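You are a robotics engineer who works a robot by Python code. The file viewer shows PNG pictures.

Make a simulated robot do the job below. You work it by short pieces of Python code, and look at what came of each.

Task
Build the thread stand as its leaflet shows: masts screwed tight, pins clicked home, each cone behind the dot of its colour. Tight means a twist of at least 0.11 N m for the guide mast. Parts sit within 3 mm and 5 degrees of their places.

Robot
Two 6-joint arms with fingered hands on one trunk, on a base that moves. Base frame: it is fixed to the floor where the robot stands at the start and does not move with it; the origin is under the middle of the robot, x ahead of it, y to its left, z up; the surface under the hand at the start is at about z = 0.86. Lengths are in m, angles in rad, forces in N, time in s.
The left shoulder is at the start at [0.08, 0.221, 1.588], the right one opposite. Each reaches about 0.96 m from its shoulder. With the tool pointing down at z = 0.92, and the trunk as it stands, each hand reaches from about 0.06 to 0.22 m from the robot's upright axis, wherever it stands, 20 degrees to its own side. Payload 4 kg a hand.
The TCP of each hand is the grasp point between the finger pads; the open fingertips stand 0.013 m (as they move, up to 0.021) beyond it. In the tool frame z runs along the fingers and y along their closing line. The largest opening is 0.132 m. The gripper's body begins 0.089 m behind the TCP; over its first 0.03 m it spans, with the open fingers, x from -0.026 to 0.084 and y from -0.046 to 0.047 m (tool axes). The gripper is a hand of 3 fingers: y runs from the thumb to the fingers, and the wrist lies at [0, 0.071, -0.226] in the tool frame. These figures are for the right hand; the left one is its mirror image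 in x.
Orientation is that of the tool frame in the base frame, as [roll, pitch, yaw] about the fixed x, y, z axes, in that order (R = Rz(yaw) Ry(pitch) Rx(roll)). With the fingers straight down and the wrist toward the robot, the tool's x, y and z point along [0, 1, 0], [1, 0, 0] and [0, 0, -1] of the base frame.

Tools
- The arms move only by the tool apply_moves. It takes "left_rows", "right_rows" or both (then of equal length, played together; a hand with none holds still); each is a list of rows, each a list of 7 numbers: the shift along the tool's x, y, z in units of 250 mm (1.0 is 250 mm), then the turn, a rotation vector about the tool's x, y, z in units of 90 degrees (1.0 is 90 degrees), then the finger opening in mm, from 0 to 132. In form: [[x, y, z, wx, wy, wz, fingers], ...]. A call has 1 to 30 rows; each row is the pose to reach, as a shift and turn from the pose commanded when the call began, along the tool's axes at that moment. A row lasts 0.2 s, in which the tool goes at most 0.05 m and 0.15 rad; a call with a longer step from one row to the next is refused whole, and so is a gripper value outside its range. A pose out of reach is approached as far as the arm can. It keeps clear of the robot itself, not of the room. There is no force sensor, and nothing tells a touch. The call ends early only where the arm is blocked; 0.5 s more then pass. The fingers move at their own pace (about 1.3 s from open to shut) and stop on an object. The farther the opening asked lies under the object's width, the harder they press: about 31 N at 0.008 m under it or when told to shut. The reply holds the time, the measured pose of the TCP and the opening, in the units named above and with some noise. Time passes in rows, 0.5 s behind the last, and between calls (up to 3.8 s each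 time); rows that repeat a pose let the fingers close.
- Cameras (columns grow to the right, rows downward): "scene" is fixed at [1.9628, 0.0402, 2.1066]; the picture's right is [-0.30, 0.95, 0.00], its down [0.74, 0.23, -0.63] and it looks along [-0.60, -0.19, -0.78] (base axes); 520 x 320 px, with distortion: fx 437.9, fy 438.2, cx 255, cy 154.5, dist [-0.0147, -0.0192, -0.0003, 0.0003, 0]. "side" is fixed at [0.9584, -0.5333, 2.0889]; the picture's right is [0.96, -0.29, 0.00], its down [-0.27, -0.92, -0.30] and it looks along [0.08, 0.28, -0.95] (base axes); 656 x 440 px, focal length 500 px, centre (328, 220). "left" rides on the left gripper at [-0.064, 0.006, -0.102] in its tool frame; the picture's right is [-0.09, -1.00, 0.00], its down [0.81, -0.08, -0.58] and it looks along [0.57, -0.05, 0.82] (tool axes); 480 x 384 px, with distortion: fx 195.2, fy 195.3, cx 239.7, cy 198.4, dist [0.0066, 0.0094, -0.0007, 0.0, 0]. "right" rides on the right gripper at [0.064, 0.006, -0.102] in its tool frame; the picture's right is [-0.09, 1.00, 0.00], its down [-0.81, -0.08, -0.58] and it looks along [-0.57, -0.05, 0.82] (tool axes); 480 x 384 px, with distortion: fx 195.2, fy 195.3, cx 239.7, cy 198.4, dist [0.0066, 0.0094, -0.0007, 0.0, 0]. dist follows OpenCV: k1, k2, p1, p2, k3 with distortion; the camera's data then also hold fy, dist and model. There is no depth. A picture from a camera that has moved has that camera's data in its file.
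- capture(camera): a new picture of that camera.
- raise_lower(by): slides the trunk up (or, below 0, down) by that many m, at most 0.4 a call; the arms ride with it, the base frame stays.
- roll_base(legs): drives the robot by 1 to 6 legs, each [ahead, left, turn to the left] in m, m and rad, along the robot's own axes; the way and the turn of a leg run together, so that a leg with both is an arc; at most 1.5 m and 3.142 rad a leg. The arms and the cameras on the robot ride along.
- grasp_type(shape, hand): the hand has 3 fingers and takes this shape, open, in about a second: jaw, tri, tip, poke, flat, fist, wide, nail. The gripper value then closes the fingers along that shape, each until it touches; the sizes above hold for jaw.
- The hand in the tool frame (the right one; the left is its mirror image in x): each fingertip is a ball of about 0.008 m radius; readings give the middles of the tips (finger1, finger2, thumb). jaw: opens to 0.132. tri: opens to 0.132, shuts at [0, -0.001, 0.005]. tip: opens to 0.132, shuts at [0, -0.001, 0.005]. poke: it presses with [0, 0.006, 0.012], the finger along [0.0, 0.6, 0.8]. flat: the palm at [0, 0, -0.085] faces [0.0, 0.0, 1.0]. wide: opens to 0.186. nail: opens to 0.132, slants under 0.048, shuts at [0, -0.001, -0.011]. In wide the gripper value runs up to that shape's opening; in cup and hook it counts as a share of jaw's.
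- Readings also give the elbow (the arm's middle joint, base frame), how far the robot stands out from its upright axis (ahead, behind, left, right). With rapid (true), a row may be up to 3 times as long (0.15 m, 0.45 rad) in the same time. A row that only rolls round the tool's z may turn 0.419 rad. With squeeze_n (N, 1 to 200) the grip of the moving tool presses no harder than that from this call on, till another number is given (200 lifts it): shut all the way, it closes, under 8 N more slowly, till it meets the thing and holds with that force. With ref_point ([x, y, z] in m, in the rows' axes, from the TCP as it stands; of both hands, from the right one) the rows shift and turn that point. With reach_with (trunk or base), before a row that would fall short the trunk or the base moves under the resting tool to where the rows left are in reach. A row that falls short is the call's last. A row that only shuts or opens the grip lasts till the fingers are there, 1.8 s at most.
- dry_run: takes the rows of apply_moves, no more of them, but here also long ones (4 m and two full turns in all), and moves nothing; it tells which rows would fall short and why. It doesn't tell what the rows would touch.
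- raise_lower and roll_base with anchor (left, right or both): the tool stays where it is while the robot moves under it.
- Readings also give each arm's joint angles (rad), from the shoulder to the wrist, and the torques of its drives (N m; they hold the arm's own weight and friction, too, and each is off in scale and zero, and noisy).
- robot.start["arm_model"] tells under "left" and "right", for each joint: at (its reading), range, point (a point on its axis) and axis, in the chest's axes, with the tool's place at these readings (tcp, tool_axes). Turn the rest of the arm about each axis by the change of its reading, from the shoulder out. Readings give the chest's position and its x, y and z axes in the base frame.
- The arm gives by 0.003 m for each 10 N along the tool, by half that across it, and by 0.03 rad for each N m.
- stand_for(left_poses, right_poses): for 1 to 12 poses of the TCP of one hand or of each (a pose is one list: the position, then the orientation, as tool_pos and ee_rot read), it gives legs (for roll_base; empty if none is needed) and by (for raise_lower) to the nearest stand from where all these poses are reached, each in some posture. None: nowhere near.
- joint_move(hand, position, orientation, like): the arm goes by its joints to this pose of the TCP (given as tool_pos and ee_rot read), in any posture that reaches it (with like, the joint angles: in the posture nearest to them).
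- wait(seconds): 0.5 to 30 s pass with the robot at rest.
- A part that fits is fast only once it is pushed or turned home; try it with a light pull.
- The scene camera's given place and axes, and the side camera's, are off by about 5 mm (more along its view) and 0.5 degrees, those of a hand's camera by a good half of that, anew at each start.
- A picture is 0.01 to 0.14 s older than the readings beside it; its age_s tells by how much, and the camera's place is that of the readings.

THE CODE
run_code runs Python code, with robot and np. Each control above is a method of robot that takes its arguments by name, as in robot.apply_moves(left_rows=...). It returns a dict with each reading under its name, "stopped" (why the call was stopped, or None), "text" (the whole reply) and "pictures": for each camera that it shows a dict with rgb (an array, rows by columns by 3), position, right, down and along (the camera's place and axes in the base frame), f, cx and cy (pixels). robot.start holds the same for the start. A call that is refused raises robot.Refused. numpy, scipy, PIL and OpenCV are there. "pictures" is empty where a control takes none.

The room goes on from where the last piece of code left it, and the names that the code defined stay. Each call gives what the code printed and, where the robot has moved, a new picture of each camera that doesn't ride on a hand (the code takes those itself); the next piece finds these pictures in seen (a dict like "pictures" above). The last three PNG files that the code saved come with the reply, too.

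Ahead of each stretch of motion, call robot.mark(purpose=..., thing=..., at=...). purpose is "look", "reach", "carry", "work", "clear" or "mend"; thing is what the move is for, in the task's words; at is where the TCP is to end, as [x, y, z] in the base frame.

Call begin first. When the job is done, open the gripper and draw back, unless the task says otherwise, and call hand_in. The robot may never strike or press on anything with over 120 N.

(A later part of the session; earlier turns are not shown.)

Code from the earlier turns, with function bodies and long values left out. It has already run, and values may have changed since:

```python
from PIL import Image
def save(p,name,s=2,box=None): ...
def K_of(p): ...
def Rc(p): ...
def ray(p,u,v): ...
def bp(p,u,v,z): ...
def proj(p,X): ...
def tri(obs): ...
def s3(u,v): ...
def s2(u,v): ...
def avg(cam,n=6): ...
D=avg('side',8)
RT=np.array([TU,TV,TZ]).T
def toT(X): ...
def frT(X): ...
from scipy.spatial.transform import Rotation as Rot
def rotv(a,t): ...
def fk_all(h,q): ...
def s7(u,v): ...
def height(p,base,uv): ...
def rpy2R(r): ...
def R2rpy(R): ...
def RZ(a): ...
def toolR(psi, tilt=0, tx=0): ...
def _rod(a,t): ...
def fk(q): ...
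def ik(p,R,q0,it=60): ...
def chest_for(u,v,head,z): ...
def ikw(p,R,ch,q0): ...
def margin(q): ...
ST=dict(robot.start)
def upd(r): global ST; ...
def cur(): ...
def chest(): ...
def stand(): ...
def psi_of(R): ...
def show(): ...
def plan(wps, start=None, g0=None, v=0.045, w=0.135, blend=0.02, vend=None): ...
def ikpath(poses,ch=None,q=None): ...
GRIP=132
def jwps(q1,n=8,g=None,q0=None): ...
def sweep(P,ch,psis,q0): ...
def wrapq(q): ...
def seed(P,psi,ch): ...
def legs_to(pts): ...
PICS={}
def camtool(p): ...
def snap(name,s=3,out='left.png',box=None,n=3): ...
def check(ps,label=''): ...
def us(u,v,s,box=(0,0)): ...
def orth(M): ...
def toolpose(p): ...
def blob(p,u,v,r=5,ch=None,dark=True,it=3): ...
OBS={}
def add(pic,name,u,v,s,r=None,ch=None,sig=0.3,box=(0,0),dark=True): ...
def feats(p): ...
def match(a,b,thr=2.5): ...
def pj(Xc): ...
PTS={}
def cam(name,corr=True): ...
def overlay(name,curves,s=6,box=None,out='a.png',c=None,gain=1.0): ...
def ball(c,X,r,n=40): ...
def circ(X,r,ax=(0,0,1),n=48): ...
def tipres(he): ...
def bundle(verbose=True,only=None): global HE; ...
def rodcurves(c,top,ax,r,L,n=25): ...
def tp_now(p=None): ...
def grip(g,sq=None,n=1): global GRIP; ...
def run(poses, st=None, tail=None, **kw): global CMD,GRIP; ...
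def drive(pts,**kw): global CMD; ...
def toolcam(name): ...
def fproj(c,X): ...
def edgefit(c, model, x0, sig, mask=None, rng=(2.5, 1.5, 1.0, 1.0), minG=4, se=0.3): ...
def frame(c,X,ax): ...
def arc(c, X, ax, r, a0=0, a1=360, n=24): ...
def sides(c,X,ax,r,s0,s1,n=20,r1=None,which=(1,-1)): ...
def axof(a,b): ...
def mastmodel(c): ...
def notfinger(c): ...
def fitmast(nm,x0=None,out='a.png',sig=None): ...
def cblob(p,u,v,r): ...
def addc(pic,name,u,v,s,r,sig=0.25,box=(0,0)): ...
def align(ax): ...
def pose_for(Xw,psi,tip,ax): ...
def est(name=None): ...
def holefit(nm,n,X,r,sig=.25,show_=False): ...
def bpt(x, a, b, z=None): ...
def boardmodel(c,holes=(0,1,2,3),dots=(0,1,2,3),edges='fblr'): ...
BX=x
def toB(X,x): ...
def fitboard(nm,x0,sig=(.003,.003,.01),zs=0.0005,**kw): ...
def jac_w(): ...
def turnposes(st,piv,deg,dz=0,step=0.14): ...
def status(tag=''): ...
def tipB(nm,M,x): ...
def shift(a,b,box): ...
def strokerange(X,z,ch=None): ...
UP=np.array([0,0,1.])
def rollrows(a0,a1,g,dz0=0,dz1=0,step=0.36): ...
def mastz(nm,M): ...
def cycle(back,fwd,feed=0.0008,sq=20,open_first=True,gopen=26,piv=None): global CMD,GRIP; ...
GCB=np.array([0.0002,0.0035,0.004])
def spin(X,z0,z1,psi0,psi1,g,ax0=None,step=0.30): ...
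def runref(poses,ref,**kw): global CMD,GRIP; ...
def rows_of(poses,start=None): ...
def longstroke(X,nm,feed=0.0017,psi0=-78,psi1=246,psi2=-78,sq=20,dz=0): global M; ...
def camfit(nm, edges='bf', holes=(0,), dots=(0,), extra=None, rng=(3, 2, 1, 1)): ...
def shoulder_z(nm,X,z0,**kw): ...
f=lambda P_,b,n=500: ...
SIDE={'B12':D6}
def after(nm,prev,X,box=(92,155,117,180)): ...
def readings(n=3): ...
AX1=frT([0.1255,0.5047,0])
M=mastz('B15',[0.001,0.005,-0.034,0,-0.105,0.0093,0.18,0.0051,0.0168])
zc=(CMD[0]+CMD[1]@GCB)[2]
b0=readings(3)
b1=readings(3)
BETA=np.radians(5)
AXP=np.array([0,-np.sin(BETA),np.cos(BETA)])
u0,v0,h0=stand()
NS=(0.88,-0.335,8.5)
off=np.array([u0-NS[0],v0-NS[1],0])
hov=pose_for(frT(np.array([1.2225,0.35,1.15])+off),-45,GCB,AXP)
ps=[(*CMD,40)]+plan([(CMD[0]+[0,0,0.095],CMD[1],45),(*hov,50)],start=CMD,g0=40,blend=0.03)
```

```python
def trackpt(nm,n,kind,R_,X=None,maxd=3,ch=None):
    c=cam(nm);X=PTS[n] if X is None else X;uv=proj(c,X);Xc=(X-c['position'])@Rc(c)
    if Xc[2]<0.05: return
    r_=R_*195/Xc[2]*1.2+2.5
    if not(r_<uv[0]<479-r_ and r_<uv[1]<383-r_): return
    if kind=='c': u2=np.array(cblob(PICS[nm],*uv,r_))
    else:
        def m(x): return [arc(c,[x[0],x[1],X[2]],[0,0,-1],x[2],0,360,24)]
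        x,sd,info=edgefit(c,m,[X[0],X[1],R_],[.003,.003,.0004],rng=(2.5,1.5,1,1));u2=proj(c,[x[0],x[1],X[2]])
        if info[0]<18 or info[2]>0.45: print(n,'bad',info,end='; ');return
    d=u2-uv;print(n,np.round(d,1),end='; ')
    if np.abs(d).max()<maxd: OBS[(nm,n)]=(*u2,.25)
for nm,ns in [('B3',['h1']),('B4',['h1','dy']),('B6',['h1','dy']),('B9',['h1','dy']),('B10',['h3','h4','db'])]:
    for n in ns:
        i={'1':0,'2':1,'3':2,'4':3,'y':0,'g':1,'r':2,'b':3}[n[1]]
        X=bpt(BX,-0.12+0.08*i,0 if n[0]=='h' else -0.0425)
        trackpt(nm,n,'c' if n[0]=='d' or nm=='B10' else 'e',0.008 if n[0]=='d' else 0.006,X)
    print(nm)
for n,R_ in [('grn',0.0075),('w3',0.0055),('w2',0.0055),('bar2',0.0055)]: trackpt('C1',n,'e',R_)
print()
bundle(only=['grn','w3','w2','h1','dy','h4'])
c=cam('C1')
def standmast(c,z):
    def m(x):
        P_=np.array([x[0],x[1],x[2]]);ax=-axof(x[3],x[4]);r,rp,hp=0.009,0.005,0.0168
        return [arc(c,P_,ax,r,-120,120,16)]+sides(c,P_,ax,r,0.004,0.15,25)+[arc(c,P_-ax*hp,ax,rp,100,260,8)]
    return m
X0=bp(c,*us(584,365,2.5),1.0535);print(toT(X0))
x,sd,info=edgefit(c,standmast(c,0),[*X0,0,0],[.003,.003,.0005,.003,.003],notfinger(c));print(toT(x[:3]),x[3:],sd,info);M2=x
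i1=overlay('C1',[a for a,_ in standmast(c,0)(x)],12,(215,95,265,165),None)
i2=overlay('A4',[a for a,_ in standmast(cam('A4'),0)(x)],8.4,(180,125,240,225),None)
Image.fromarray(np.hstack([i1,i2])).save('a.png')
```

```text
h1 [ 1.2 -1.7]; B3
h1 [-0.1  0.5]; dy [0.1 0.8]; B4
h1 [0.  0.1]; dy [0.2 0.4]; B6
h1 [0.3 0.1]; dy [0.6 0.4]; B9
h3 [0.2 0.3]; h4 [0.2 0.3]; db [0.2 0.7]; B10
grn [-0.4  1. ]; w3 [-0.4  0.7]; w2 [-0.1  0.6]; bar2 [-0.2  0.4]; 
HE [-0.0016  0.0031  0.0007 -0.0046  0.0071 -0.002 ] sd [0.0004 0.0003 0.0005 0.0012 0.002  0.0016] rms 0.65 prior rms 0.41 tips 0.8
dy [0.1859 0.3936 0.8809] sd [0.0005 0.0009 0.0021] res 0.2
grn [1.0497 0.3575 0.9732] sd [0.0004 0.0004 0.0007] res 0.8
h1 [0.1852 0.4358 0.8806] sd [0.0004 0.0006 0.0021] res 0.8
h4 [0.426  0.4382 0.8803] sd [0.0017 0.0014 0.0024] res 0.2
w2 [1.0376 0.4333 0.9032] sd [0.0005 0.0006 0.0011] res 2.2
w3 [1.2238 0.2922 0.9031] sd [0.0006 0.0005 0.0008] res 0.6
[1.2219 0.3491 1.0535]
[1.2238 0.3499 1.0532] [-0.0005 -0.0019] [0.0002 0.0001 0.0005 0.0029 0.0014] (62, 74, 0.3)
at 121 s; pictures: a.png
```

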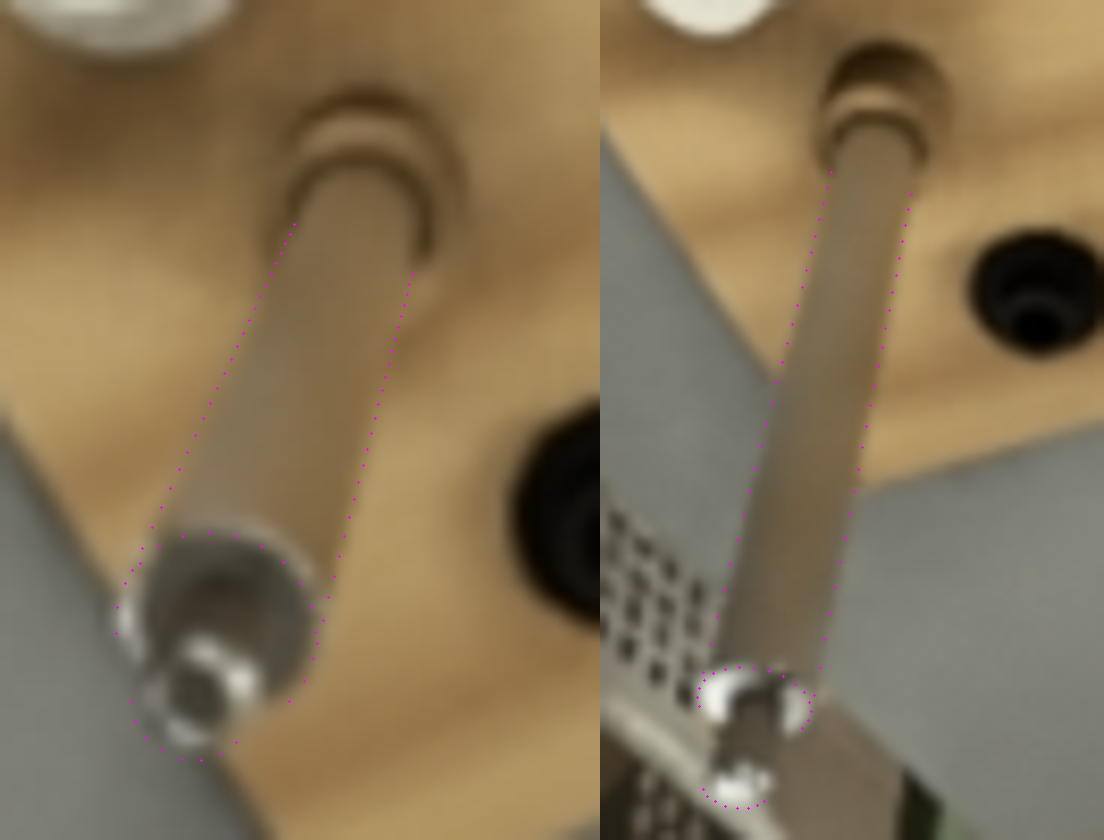

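```python
GP=np.array([0.0008,0.003,0.004]);st=est('C1')
g=pose_for(frT([1.223,0.3495,1.02]),-45,GP,AXP)
ps=plan([(g[0]+[0,0,0.075],g[1],45),(*g,34)],start=st,v=0.04)
check(ps)
run(ps,st,tail=0,squeeze_n=20);status();p=snap('C2',2.5,None)
M,im=fitmast('C2',[0.001,0.0055,-0.03,0,-0.087,0.0092,0.18,0.005,0.0168],out=None)
robot.mark(purpose='carry',thing='second guide mast',at=list(map(float,frT([0.485,0.509,1.045]))))
u0,v0,h0=stand();g0=CMD[0]
tgt=pose_for(frT([u0+0.04,v0+0.815,1.185]),-12,GP,AXP)
ps=plan([(g0+[0,0,0.045],CMD[1],0),(g0+[0,0,0.15]+0.2*(tgt[0]-g0)*[1,1,0],pose_for(g0,-40,GP,AXP)[1],0),(*tgt,0)],start=CMD,v=0.04)
if check(ps):
    print(np.array([toT(p[0]+p[1]@(GP+AXP*0.147)) for p in ps]))
    run(ps,CMD);status();p=snap('C3',2.5,'a.png');M,im=fitmast('C3',M,out=None)
```

```text
rows 5 ikerr 0.0000 margin 0.18 q4min 1.21 qend [ 0.7328  0.4437  0.      1.2082 -0.6087 -1.5776 -1.7035]
 psi -45.1 TCP [1.2214 0.3493 1.0219] lag mm [ 1.3 -2.  -1.8] rot lag [-0.0038  0.0005 -0.0028] tau [7.36, -0.71, 0.37, -0.15] w 0.0059 tips [[-11.9, 2.4, 2.5], [12.0, 14.8, 5.8], [-0.3, -12.0, 4.4]]
C2 [ 0.0025  0.007  -0.0293  0.0147 -0.1065  0.0089  0.1798  0.0048  0.015 ] (72, 118, 0.35) 
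   sd [0.0007 0.     0.0007 0.0028 0.0006 0.0001 0.0007 0.0001 0.0003] tip [ 0.0052 -0.0121  0.1494]
 rows 12 ikerr 0.0000 margin 0.11 q4min 1.26 qend [ 1.3438  0.6239  0.      1.3958 -0.6345 -1.8574 -1.9463]
[[1.223  0.3495 0.8949]
 [1.2141 0.3531 0.9327]
 [1.1943 0.3613 0.9662]
 [1.1743 0.3695 0.9997]
 [1.1471 0.3807 1.0235]
 [1.1104 0.3958 1.026 ]
 [1.0737 0.411  1.0282]
 [1.0369 0.4262 1.0304]
 [1.0002 0.4413 1.0326]
 [0.9634 0.4565 1.0348]
 [0.9266 0.4717 1.037 ]
 [0.91   0.4785 1.038 ]]
 psi -12.1 TCP [0.9096 0.4792 1.189 ] lag mm [3.  0.8 0.3] rot lag [-0.0018  0.0011 -0.0018] tau [5.63, -0.77, 0.5, -0.04] w 0.0002 tips [[-12.3, 0.8, 3.9], [12.3, 1.7, 3.9], [-0.2, -2.0, 2.3]]
C3 [ 0.0021  0.0062 -0.0288  0.0089 -0.1552  0.0089  0.1798  0.0051  0.0155] (20, 118, 0.4) 
   sd [0.0008 0.0001 0.0009 0.0037 0.0043 0.0003 0.0007 0.0002 0.0005] tip [ 0.0036 -0.0214  0.1488]
at 127 s; pictures: scene, side, a.png
```

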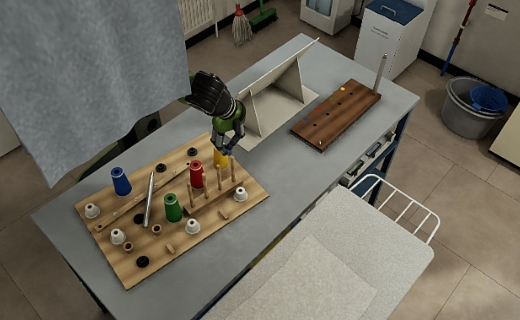

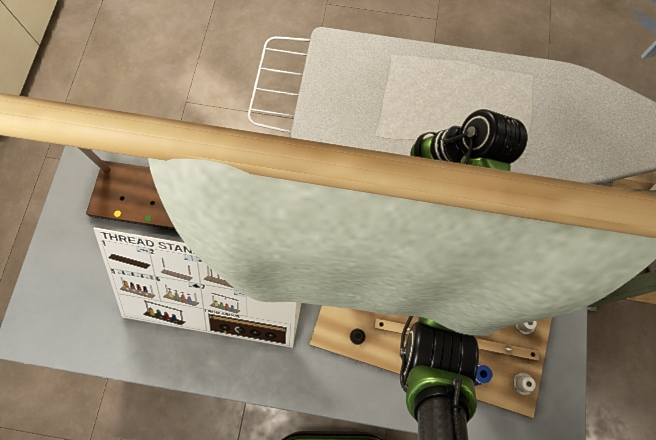

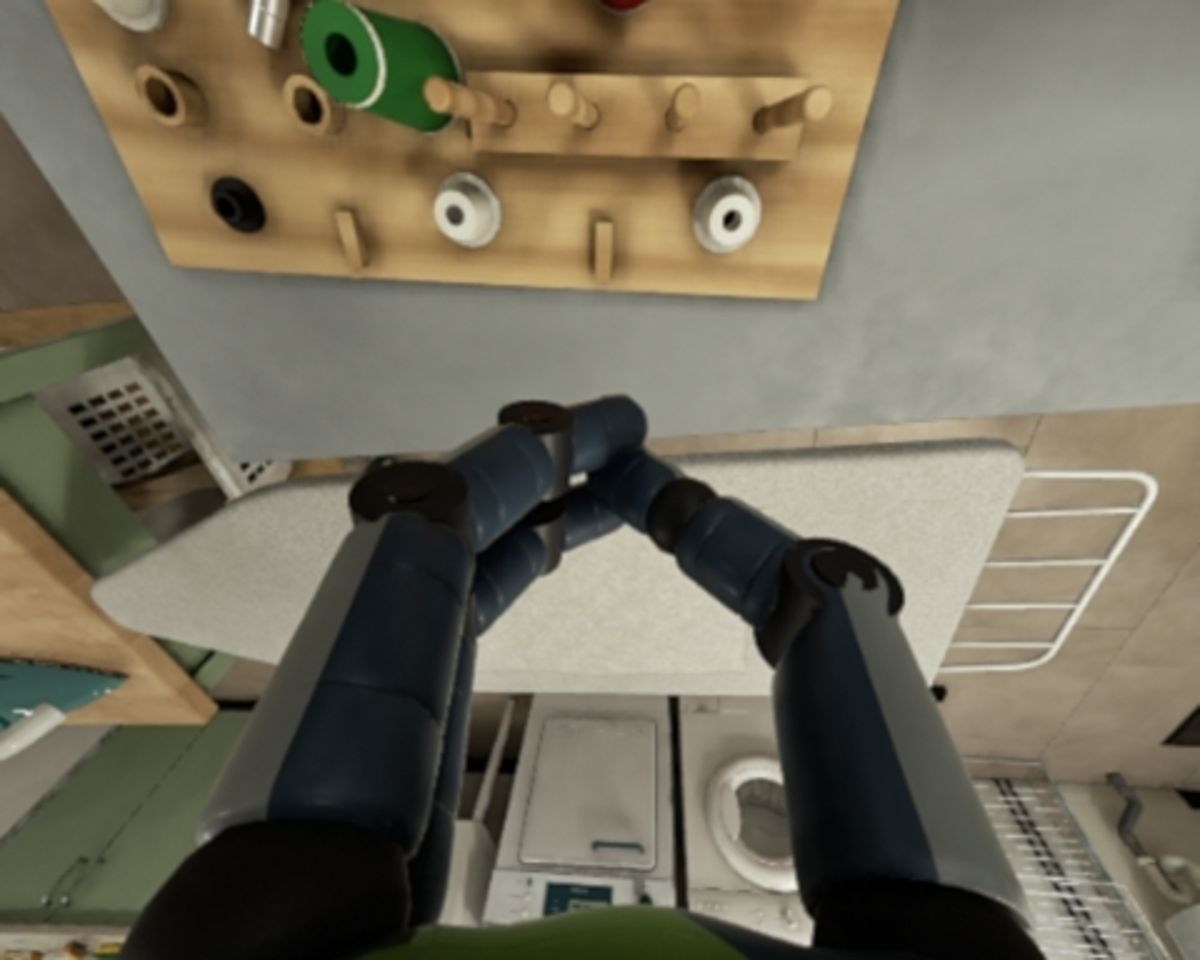

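```python
S8=avg('scene',8);D8=avg('side',4)
a=Image.fromarray(S8['rgb'].astype(np.uint8)).crop((75,150,215,285)).resize((1120,1080),Image.BICUBIC);a.save('a.png')
Image.fromarray(np.hstack([f(PICS['C2'],(170,100,330,290),600),np.array(Image.fromarray(D8['rgb'].astype(np.uint8)).crop((420,300,560,440)).resize((600,600),Image.BICUBIC))])).save('b.png')
```

```text
at 127 s; pictures: a.png, b.png
```

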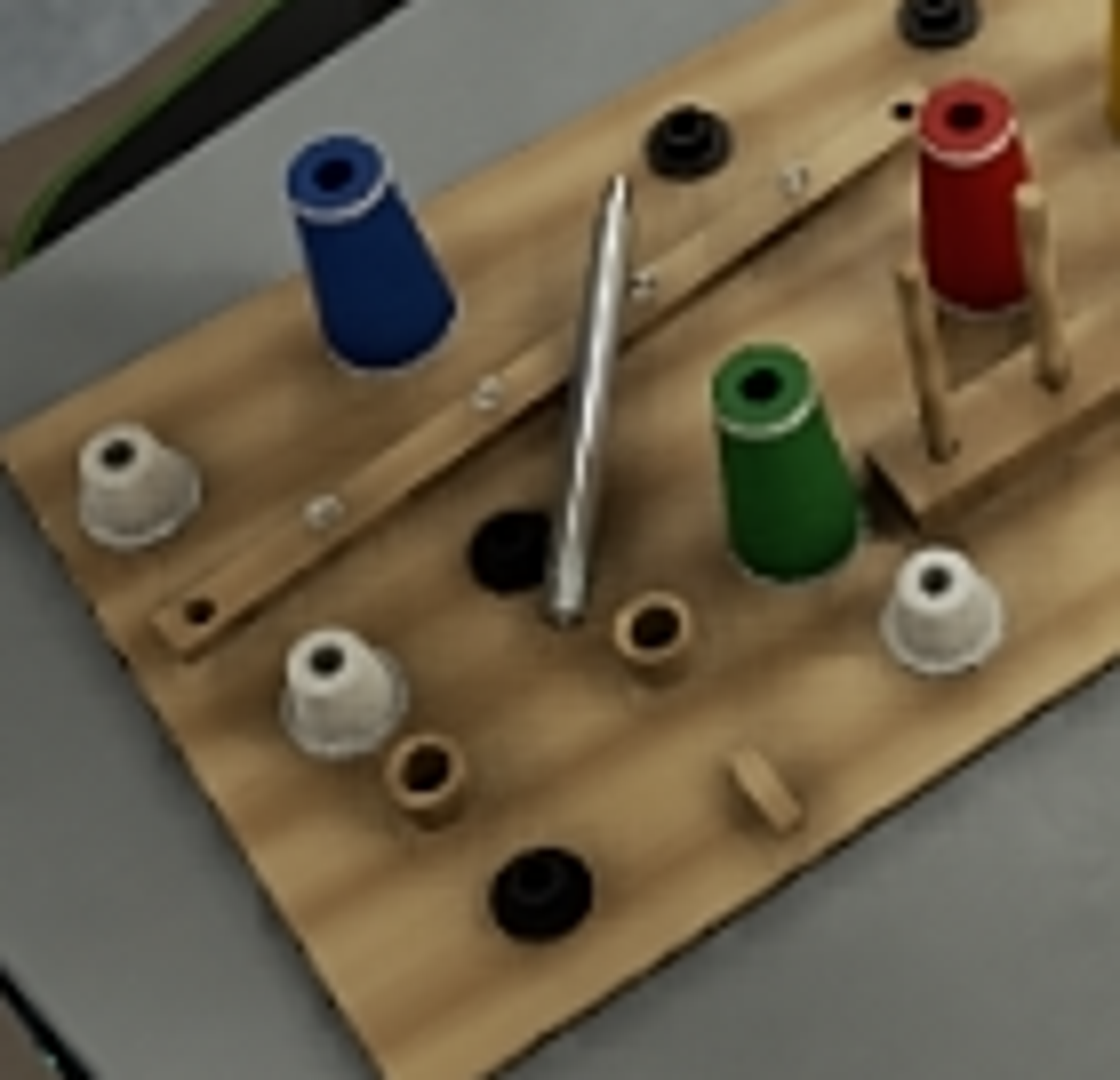

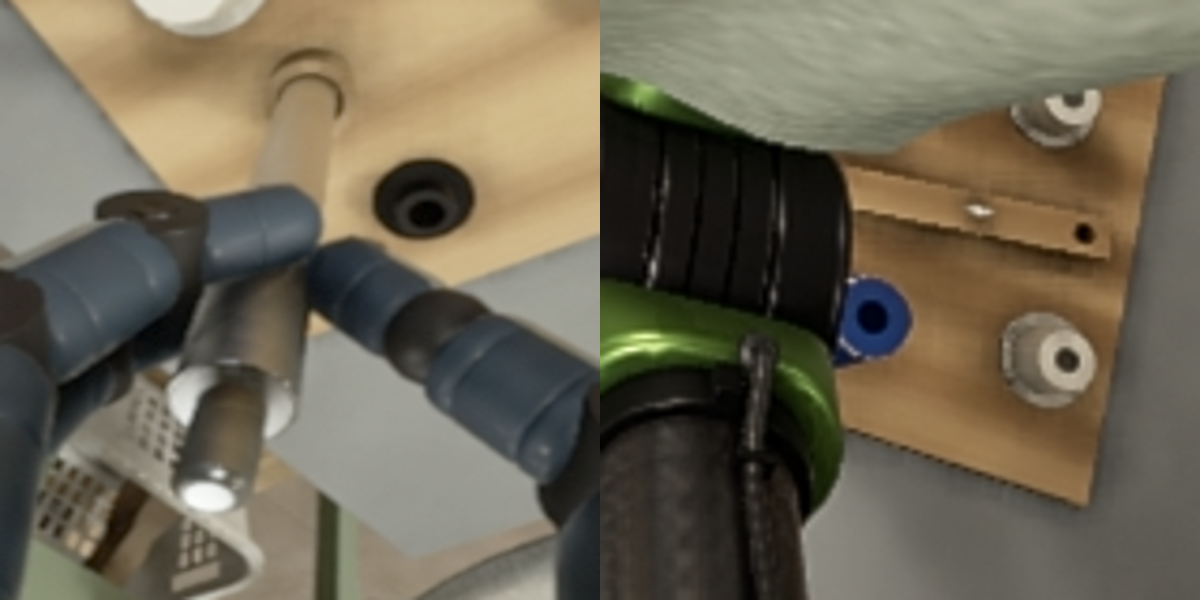

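```python
# offset of the scene camera near the tray, from known points
kn=[('grn',(760,384)),('w3',(326,660)),('w2',(936,579)),('red',(964,117)),('bar2',(200,611)),('w4',(118,454))]
offs=np.array([np.array(us(*b,8,(75,150)))-proj(S8,PTS[a]) for a,b in kn]);print(offs);so=offs.mean(0)
foot=bp(S8,*(np.array(us(565,612,8,(75,150)))-so),0.882);top=bp(S8,*(np.array(us(619,180,8,(75,150)))-so),0.896)
print(toT(foot),toT(top),np.linalg.norm(top-foot));d=toT(foot)-toT(top);ang=np.degrees(np.arctan2(d[1],d[0]));print(ang)
mid=foot+(top-foot)/np.linalg.norm(top-foot)*0.085
Rg=toolR(ang-90,10);hov=mid-Rg[:,2]*0.115
robot.mark(purpose='mend',thing='second guide mast',at=list(map(float,mid)))
ps=plan([(hov+[0,0,0.07],Rg,50),(hov,Rg,50)],start=CMD,blend=0.04)
print(np.array([toT(p[0]) for p in ps]))
check(ps)
```

```text
[[-4.5692  0.156 ]
 [-5.1747  0.532 ]
 [-4.125   0.5494]
 [-4.1186  0.1662]
 [-5.2643  0.4241]
 [-5.34    0.1045]]
[1.1428 0.3293 0.882 ] [0.9988 0.1843 0.896 ] 0.20485368950708702
45.20765122702557
[[0.9186 0.4619 1.18  ]
 [0.9404 0.4319 1.1642]
 [0.9622 0.4019 1.1484]
 [0.984  0.3718 1.1326]
 [1.0059 0.3418 1.1168]
 [1.0277 0.3118 1.101 ]
 [1.0494 0.2819 1.0849]
 [1.0668 0.258  1.0592]
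 [1.069  0.255  1.0192]
 [1.069  0.255  1.0011]]
 rows 10 ikerr 0.0000 margin 0.15 q4min 1.49 qend [ 0.8534 -0.1342  0.      1.8539 -0.6517 -1.4136 -1.7265]
at 127 s; pictures: none, as the robot has not moved
```

```python
ps=plan([(hov+[0,0,0.07],Rg,40),(hov,Rg,40)],start=CMD,blend=0.04)
run(ps,CMD);status();p=snap('C4',2.5,'a.png')
```

```text
psi -44.7 TCP [1.0684 0.2564 1.0018] lag mm [-0.7  1.4  0.7] rot lag [0.0021 0.0015 0.002 ] tau [6.26, -0.64, 0.65, -0.01] w 0.0403 tips [[-12.9, 27.7, 4.9], [11.9, 28.4, 5.7], [0.4, -29.8, 4.3]]
at 129 s; pictures: scene, side, a.png
```

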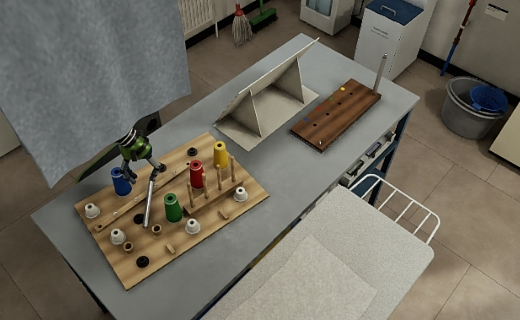

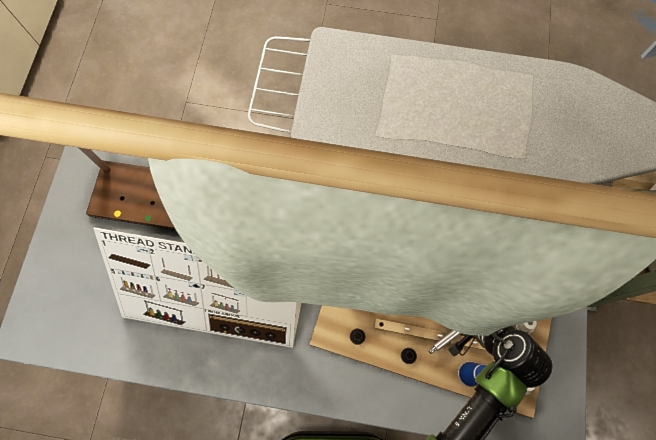

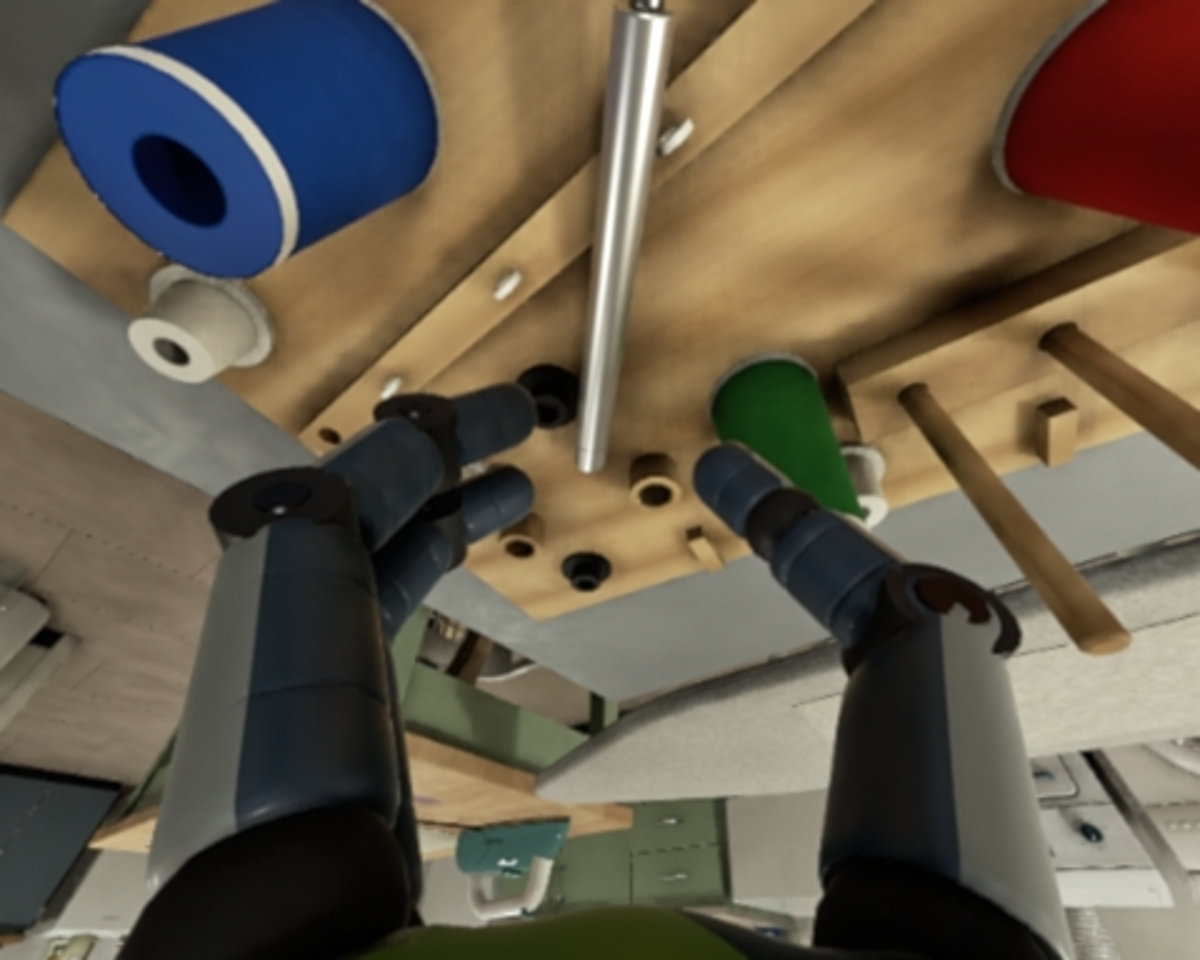

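```python
add('C4','p4top',1106,643,2.5,sig=.8);trackpt('C4','w4','e',0.0055);trackpt('C4','bar2','e',0.0055)
c=cam('C4');Xb=bp(c,*us(178,179,2.5),0.973);o=holefit('C4','blu',Xb,0.0075);print(toT(o[0]),o[1:])
def lying(c):
    def m(x):
        F=frT([x[0],x[1],x[2]]);ax=RT@np.array([np.cos(x[3])*np.cos(x[4]),np.sin(x[3])*np.cos(x[4]),np.sin(x[4])])
        return sides(c,F,ax,x[5],0.004,x[6]-0.004,40)+[arc(c,F,ax,x[5],-60,60,8),arc(c,F+ax*x[6],ax,x[5],-70,70,10)]
    return m
F0=toT(bp(c,*us(591,463,2.5),0.8815));T0=toT(bp(c,*us(643,14,2.5),0.895));print(F0,T0,np.linalg.norm(F0-T0));d=T0-F0
x,sd,info=edgefit(c,lying(c),[*F0,np.arctan2(d[1],d[0]),0.075,0.009,0.181],[.004,.004,.0004,.03,.006,.0003,.004],notfinger(c));print(x,sd,info);LY=x
Fm=frT(x[:3]);axm=RT@np.array([np.cos(x[3])*np.cos(x[4]),np.sin(x[3])*np.cos(x[4]),np.sin(x[4])])
marks=[circ(Fm+axm*0.083+sg*0.017*np.cross(axm,UP)+k*axm,0.008) for sg,k in ((1,0.012),(1,-0.012),(-1,0))]
overlay('C4',[a for a,_ in lying(c)(x)]+marks,4,(170,0,330,220),'a.png');
print('bar edge crossing',toT(bp(c,*us(617,228,2.5),0.8805)),'grip',toT(Fm+axm*0.083))
```

```text
w4 [-0.4 -0.4]; bar2 [-0.3 -0.5]; [1.1036 0.1552 0.973 ] (np.float64(0.007949853529554081), (24, 24, 0.08))
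[1.1416 0.327  0.8815] [1.0135 0.199  0.895 ] 0.1816300196599387
[ 1.1411  0.3246  0.8815 -2.3667  0.0783  0.0088  0.1806] [0.0003 0.0003 0.0004 0.001  0.0057 0.0001 0.0005] (74, 98, 0.29)
bar edge crossing [1.0552 0.2406 0.8805] grip [1.082  0.2667 0.888 ]
at 129 s; pictures: a.png
```

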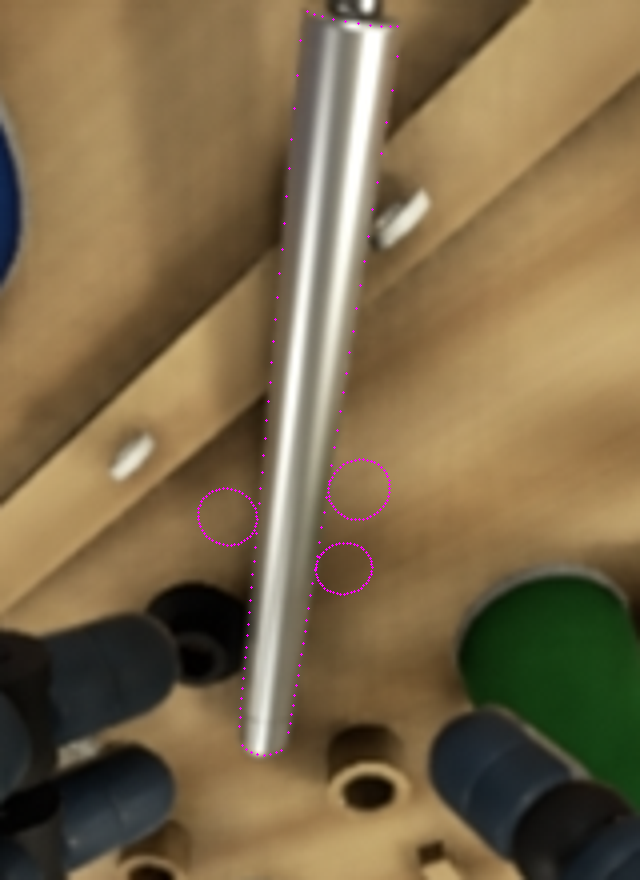

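```python
st=est('C4');ang=np.degrees(LY[3])+180
Rg=toolR(ang-90,2);GS=np.array([0,-0.0005,0.004]);g=Fm+axm*0.079-Rg@GS
ps=plan([(g-Rg[:,2]*0.03,Rg,32),(g,Rg,30)],start=st,v=0.035);check(ps)
run(ps,st,tail=10.5,squeeze_n=200);status();p=snap('C5',2.5,'a.png')
```

```text
rows 5 ikerr 0.0000 margin 0.61 q4min 1.35 qend [ 0.8234  0.0402  0.      1.3512 -0.7113 -1.2755 -1.5901]
 psi -45.5 TCP [1.0874 0.2698 0.8927] lag mm [2.3 0.8 1.1] rot lag [-0.0018 -0.0019  0.0026] tau [6.39, -0.76, 0.36, -0.11] w 0.0161 tips [[-12.1, 13.5, 4.5], [11.9, 13.4, 5.1], [0.2, -15.5, 3.2]]
at 133 s; pictures: scene, side, a.png
```

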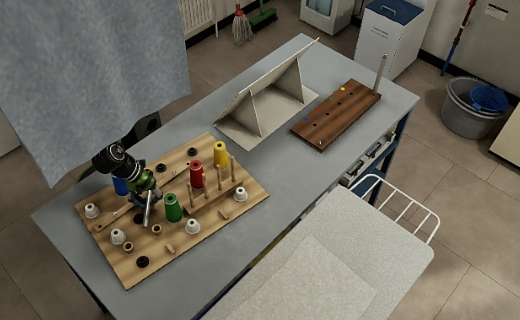

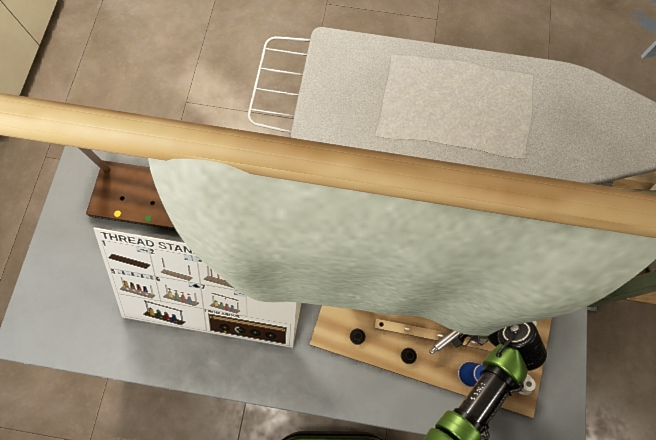

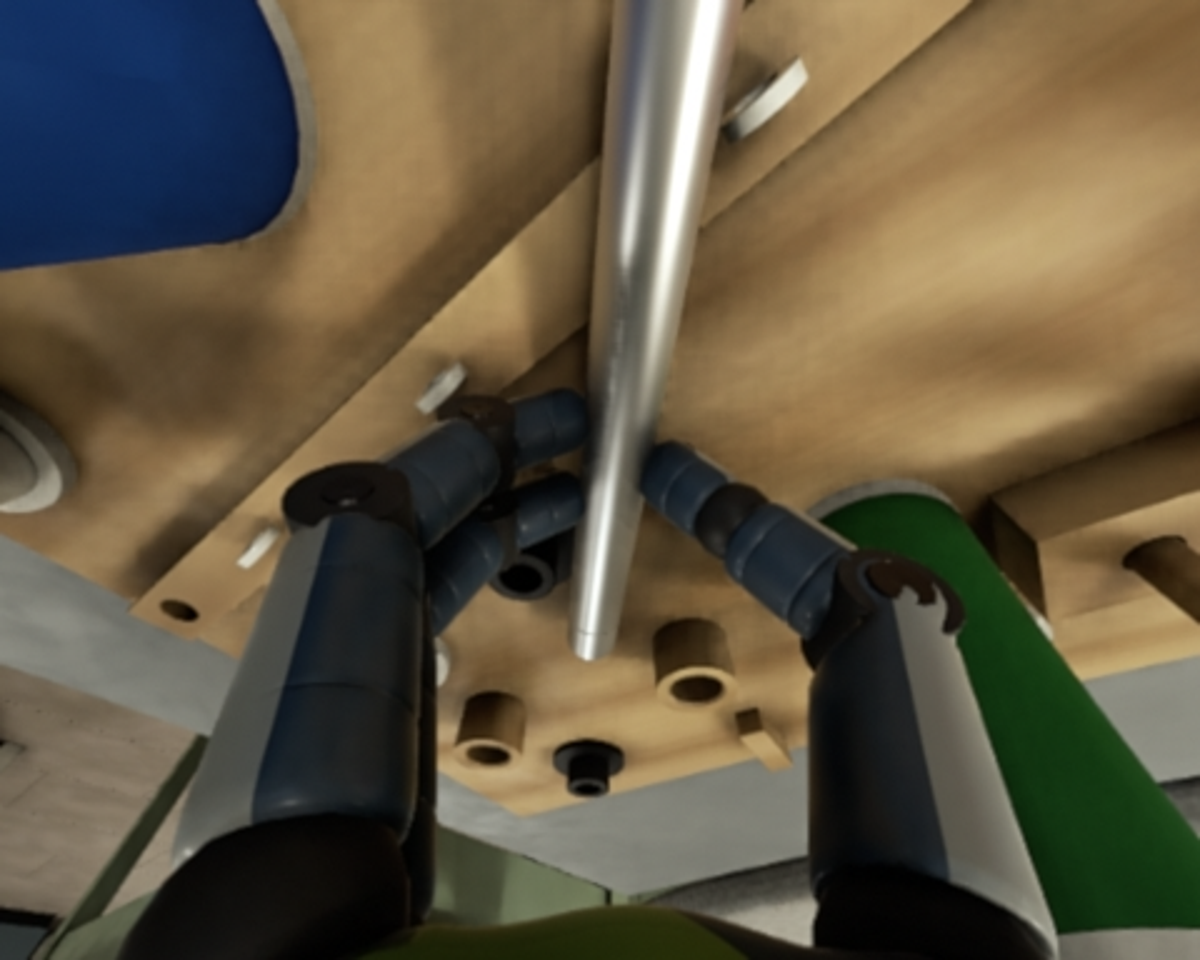

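```python
def sidemast(c):
    def m(x):
        F=x[:3];ax=np.array([-1,x[3],x[4]]);ax=ax/np.linalg.norm(ax)
        return sides(c,F,ax,0.0089,0.004,0.175,60)+[arc(c,F,ax,0.0089,-60,60,8)]
    return m
def fitside(nm,x0):
    c=toolcam(nm);x,sd,info=edgefit(c,sidemast(c),x0,[.004,.003,.003,.04,.04],notfinger(c),rng=(3,2,1,1))
    print(nm,'foot',x[:3],'dir',x[3:],'at x=0: y,z',x[1]+x[3]*x[0],x[2]+x[4]*x[0],sd,info);return x
c=cam('C5');F_=(Fm-c['t'])@c['R'];a_=axm@c['R'];print(F_,a_)
SM=fitside('C5',[*F_,a_[1],a_[2]])
ps=[(CMD[0]+[0,0,dz],CMD[1],GRIP) for dz in (0.006,0.018,0.03)]
run(ps,CMD);status();p=snap('C6',2,'a.png');SM=fitside('C6',SM)
```

```text
[ 0.077  -0.0013  0.013 ] [-0.9935 -0.003  -0.1137]
C5 foot [ 0.0795 -0.0004  0.0141] dir [-0.0023 -0.0859] at x=0: y,z -0.0005715469379425605 0.0072203993121168234 [0.0012 0.0001 0.0009 0.0027 0.015 ] (58, 128, 0.29)
 psi -45.5 TCP [1.087  0.2697 0.923 ] lag mm [1.9 0.7 1.4] rot lag [-0.0018 -0.0019  0.0026] tau [6.92, -0.75, 0.22, -0.16] w 0.016 tips [[-12.1, 13.5, 4.5], [12.4, 12.9, 5.3], [0.2, -15.5, 3.2]]
C6 foot [ 0.0805 -0.0008  0.0147] dir [ 0.0051 -0.1193] at x=0: y,z -0.0003974002576019491 0.0050616865062803554 [0.001  0.0001 0.0007 0.0007 0.0051] (88, 128, 0.21)
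at 134 s; pictures: scene, side, a.png
```

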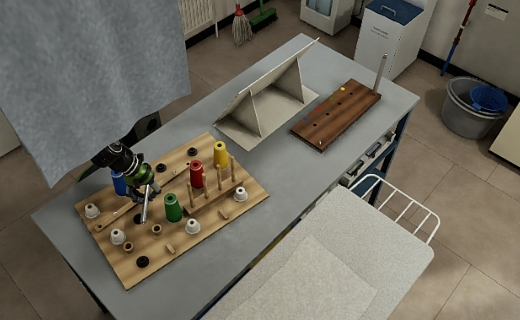

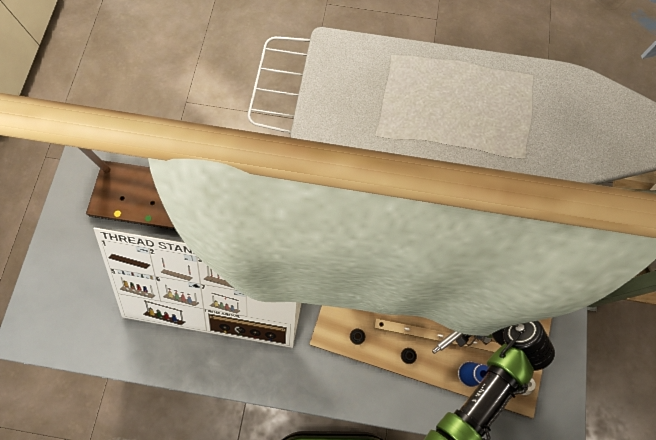

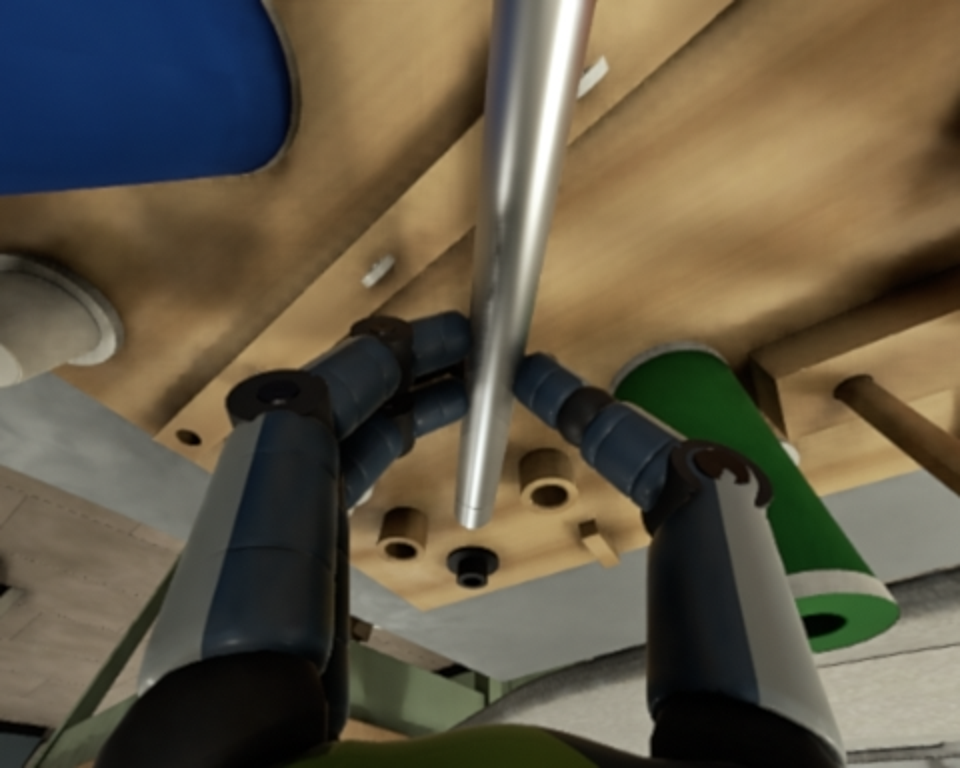

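```python
def ringfit(nm,X,r,rs=0.001):
    c=cam(nm)
    def m(x): return [arc(c,[x[0],x[1],X[2]],[0,0,-1],x[2],0,360,28)]
    x,sd,info=edgefit(c,m,[X[0],X[1],r],[.003,.003,rs],notfinger(c),rng=(2.5,1.5,1,1));return np.array([x[0],x[1],X[2]]),x[2],info
for nm,uv,s in [('C5',(490,752),2.5),('C6',(402,549),2),('C3',(160,97),2.5)]: add(nm,'so2',*uv,s,sig=.5)
for nm,uv,s in [('C5',(696,688),2.5),('C6',(549,495),2),('C3',(307,104),2.5),('C1',(750,197),2.5),('C4',(655,494),2.5)]: add(nm,'so1',*uv,s,sig=.5)
bundle(only=['so1','so2','blu','p4top'])
for nm in ('C5','C6','C3'): o=ringfit(nm,PTS['so2'],0.0098);print(nm,toT(o[0]),o[1:])
o=ringfit('C1',PTS['so1'],0.0098);print(toT(o[0]),o[1:])
dn=np.array([1,-0.005,0.115]);dn/=np.linalg.norm(dn);ft=np.array([0.0797,-0.0008,0.0142])
for psi in (-110,-120,-135,-150):
    e=pose_for([*PTS['so2'][:2],1.085],psi,ft,dn)
    ps=plan([(CMD[0]+[0,0,0.12],CMD[1],GRIP),(*e,GRIP)],start=CMD,v=0.035,w=0.12,blend=0.04)
    check(ps,psi);Qs,E=ikpath(ps)
    ch=chest();ch=(ch[0]-[0,0,0.15],ch[1]);q,er=ikw(*pose_for([*PTS['so2'][:2],0.872],psi,ft,dn),ch,Qs[-1]);pts=fk(q)[2];print('   low',q,round(er,4),'elbow',toT(ch[0]+ch[1]@pts[3]),'wrist',toT(ch[0]+ch[1]@pts[5]))
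```

```text
HE [-0.0016  0.0031  0.0007 -0.0044  0.0071 -0.002 ] sd [0.0004 0.0003 0.0005 0.0011 0.0017 0.0016] rms 0.64 prior rms 0.4 tips 0.8
p4top [0.9902 0.3823 1.0171] sd [0.0005 0.0007 0.0008] res 0.8
so1 [1.1235 0.3629 0.89  ] sd [0.0007 0.0006 0.0008] res 0.7
so2 [1.2215 0.3495 0.8895] sd [0.0014 0.0006 0.001 ] res 1.0
C5 [1.2244 0.35   0.8895] (np.float64(0.008714096391024795), (12, 28, 0.1))
C6 [1.2226 0.3496 0.8895] (np.float64(0.00965618200852152), (7, 28, 0.07))
C3 [1.2215 0.3494 0.8895] (np.float64(0.009582121370790276), (12, 28, 0.06))
[1.1235 0.3629 0.89  ] (np.float64(0.0098), (0, 28, None))
-110 rows 20 ikerr 0.0000 margin 0.21 q4min 0.60 qend [ 0.4004  0.6912  0.      0.596  -1.4934 -1.5144 -2.7927]
   low [ 0.4003  0.8447  0.      0.23   -1.5108 -1.4928 -2.5075] 0.2639 elbow [1.1751 0.0569 1.218 ] wrist [1.4152 0.2064 1.022 ]
-120 rows 20 ikerr 0.0000 margin 0.06 q4min 0.93 qend [ 0.3792  0.4986  0.      0.9311 -1.5062 -1.3745 -2.9465]
   low [ 0.3793  0.6343  0.      0.4956 -1.5679 -1.3642 -2.6406] 0.0 elbow [1.1331 0.0244 1.159 ] wrist [1.3852 0.1742 0.9789]
-135 rows 22 ikerr 0.0000 margin -0.08 q4min 1.24 qend [ 0.3684  0.2877  0.      1.2537 -1.4845 -1.133  -3.0829]
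   low [ 0.3685  0.3391  0.      0.9898 -1.5854 -1.1252 -2.8478] 0.0 elbow [ 1.0548 -0.0243  1.0974] wrist [1.3343 0.1378 0.9789]
-150 rows 23 ikerr 0.0000 margin -0.19 q4min 1.44 qend [ 0.3932  0.1102  0.      1.4891 -1.425  -0.8547 -3.1905]
   low [ 0.3933  0.1425  0.      1.2624 -1.5967 -0.8429 -2.9316] 0.0 elbow [ 0.9934 -0.0574  1.0726] wrist [1.2756 0.1158 0.9789]
at 134 s; pictures: none, as the robot has not moved
```

```python
SO2=frT([1.2222,0.3495,0])
ch=chest();ch=(ch[0]-[0,0,0.15],ch[1])
e=pose_for([*SO2[:2],0.915],-128,ft,dn)
ps=plan([(CMD[0]+[0,0,0.10],CMD[1],GRIP),(e[0]+[0,0,0.03],e[1],GRIP),(*e,GRIP)],start=CMD,v=0.035,w=0.12,blend=0.03)
Qs,E=ikpath(ps,ch);print(len(ps),E.max(),min(margin(q) for q in Qs),Qs[-1],Qs[0])
for (p_,R_,_),q in list(zip(ps,Qs))[::2]:
    pts=fk(q)[2];print('foot',toT(p_+R_@ft),'top',toT(p_+R_@(ft-dn*0.197)),'wrist',toT(ch[0]+ch[1]@pts[5]),'elbow',toT(ch[0]+ch[1]@pts[3]))
```

```text
21 4.861454441733508e-06 -0.0043798044627716415 [ 0.3692  0.3974  0.      1.0321 -1.5224 -1.2464 -2.9539] [ 0.8228  0.0415  0.      1.9362 -0.685  -1.7301 -1.964 ]
foot [1.1418 0.3257 0.929 ] top [1.0021 0.1876 0.9447] wrist [1.1289 0.213  1.1659] elbow [ 0.9458 -0.0604  1.0652]
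foot [1.1424 0.3257 0.9969] top [1.0023 0.1881 1.0133] wrist [1.1303 0.2131 1.2339] elbow [ 0.9612 -0.0379  1.0702]
foot [1.1618 0.3266 0.9992] top [1.0107 0.2081 1.0433] wrist [1.1782 0.2163 1.237 ] elbow [ 0.9854 -0.02    1.0777]
foot [1.1791 0.3271 0.9876] top [1.0246 0.2302 1.0621] wrist [1.2253 0.2153 1.2207] elbow [ 1.0058 -0.0119  1.0843]
foot [1.1929 0.3277 0.9763] top [1.0438 0.2525 1.0808] wrist [1.267  0.2103 1.1992] elbow [ 1.0241 -0.0079  1.0906]
foot [1.2034 0.3287 0.966 ] top [1.068  0.2743 1.0984] wrist [1.302  0.2021 1.1738] elbow [ 1.0396 -0.0066  1.0962]
foot [1.2109 0.3307 0.9572] top [1.097 0.295 1.114] wrist [1.3293 0.1915 1.1459] elbow [ 1.052  -0.0073  1.1008]
foot [1.216  0.334  0.9505] top [1.1301 0.3139 1.1267] wrist [1.3482 0.1798 1.117 ] elbow [ 1.061  -0.0093  1.104 ]
foot [1.2192 0.339  0.9463] top [1.1663 0.3304 1.1359] wrist [1.3588 0.168  1.0887] elbow [ 1.0662 -0.0123  1.1054]
foot [1.2214 0.3458 0.9447] top [1.2046 0.3443 1.141 ] wrist [1.3612 0.1573 1.0625] elbow [ 1.0669 -0.016   1.1047]
foot [1.2222 0.3495 0.915 ] top [1.2222 0.3495 1.112 ] wrist [1.3599 0.1531 1.0219] elbow [ 1.0717 -0.0144  1.1074]
at 134 s; pictures: none, as the robot has not moved
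```

```python
def trunk(by,**kw):
    global CMD
    r=upd(robot.raise_lower(by=by,**kw))
    if 'anchor' not in kw: CMD=(CMD[0]+[0,0,by],CMD[1])
    return r
ch=chest();ch=(ch[0]-[0,0,0.15],ch[1])
e=pose_for([*SO2[:2],0.915],-123,ft,dn)
mk=lambda: plan([(CMD[0]+[0,0,0.10],CMD[1],GRIP),(e[0]+[0,0,0.03],e[1],GRIP),(*e,GRIP)],start=CMD,v=0.035,w=0.12,blend=0.03)
Qs,E=ikpath(mk(),ch);m_=min(margin(q) for q in Qs);print(m_,ikw(*pose_for([*SO2[:2],0.872],-123,ft,dn),ch,Qs[-1]))
if m_>0.04:
    robot.mark(purpose='mend',thing='second guide mast',at=list(map(float,e[0]-[0,0,0.042])))
    trunk(-0.15,anchor='left');status();CMD=cur()
    ps=mk()
    if check(ps):
        run(ps,CMD);status();p=snap('C7',2.5,'a.png');SM=fitside('C7',SM)
```

```text
0.038730009114367636 (array([ 0.3743,  0.5562,  0.    ,  0.637 , -1.5719, -1.3208, -2.7056]), np.float64(2.001243510216981e-06))
at 134 s; pictures: none, as the robot has not moved
```

```python
e=pose_for([*SO2[:2],0.915],-122,ft,dn)
robot.mark(purpose='mend',thing='second guide mast',at=list(map(float,e[0]-[0,0,0.042])))
trunk(-0.15,anchor='left');status();CMD=cur()
ps=mk()
if check(ps):
    run(ps,CMD);status();p=snap('C7',2.5,'a.png');SM=fitside('C7',SM)
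```

```text
psi -45.5 TCP [1.0874 0.2706 0.9216] lag mm [ 2.4  1.6 -0. ] rot lag [ 0.0003 -0.0026  0.0027] tau [7.34, -0.8, 0.44, -0.06] w 0.0147 tips [[-11.7, 13.1, 4.9], [12.4, 12.5, 3.1], [-0.1, -16.5, 4.2]]
 rows 21 ikerr 0.0000 margin 0.05 q4min 0.89 qend [ 0.3782  0.4864  0.      0.8905 -1.523  -1.3382 -2.8943]
 psi -122.2 TCP [1.226  0.3452 0.995 ] lag mm [-0.2 -1.3 -0.8] rot lag [-0.0007  0.0027 -0.0071] tau [7.08, -1.36, 0.1, -0.36] w 0.0147 tips [[-12.0, 13.2, 4.2], [12.4, 12.5, 3.1], [-0.1, -16.5, 4.2]]
C7 foot [ 0.082  -0.0002  0.0177] dir [-0.0138 -0.1415] at x=0: y,z -0.0013010770690659295 0.006119748431202202 [0.001  0.0001 0.0007 0.0007 0.0045] (94, 128, 0.21)
at 141 s; pictures: scene, side, a.png
```

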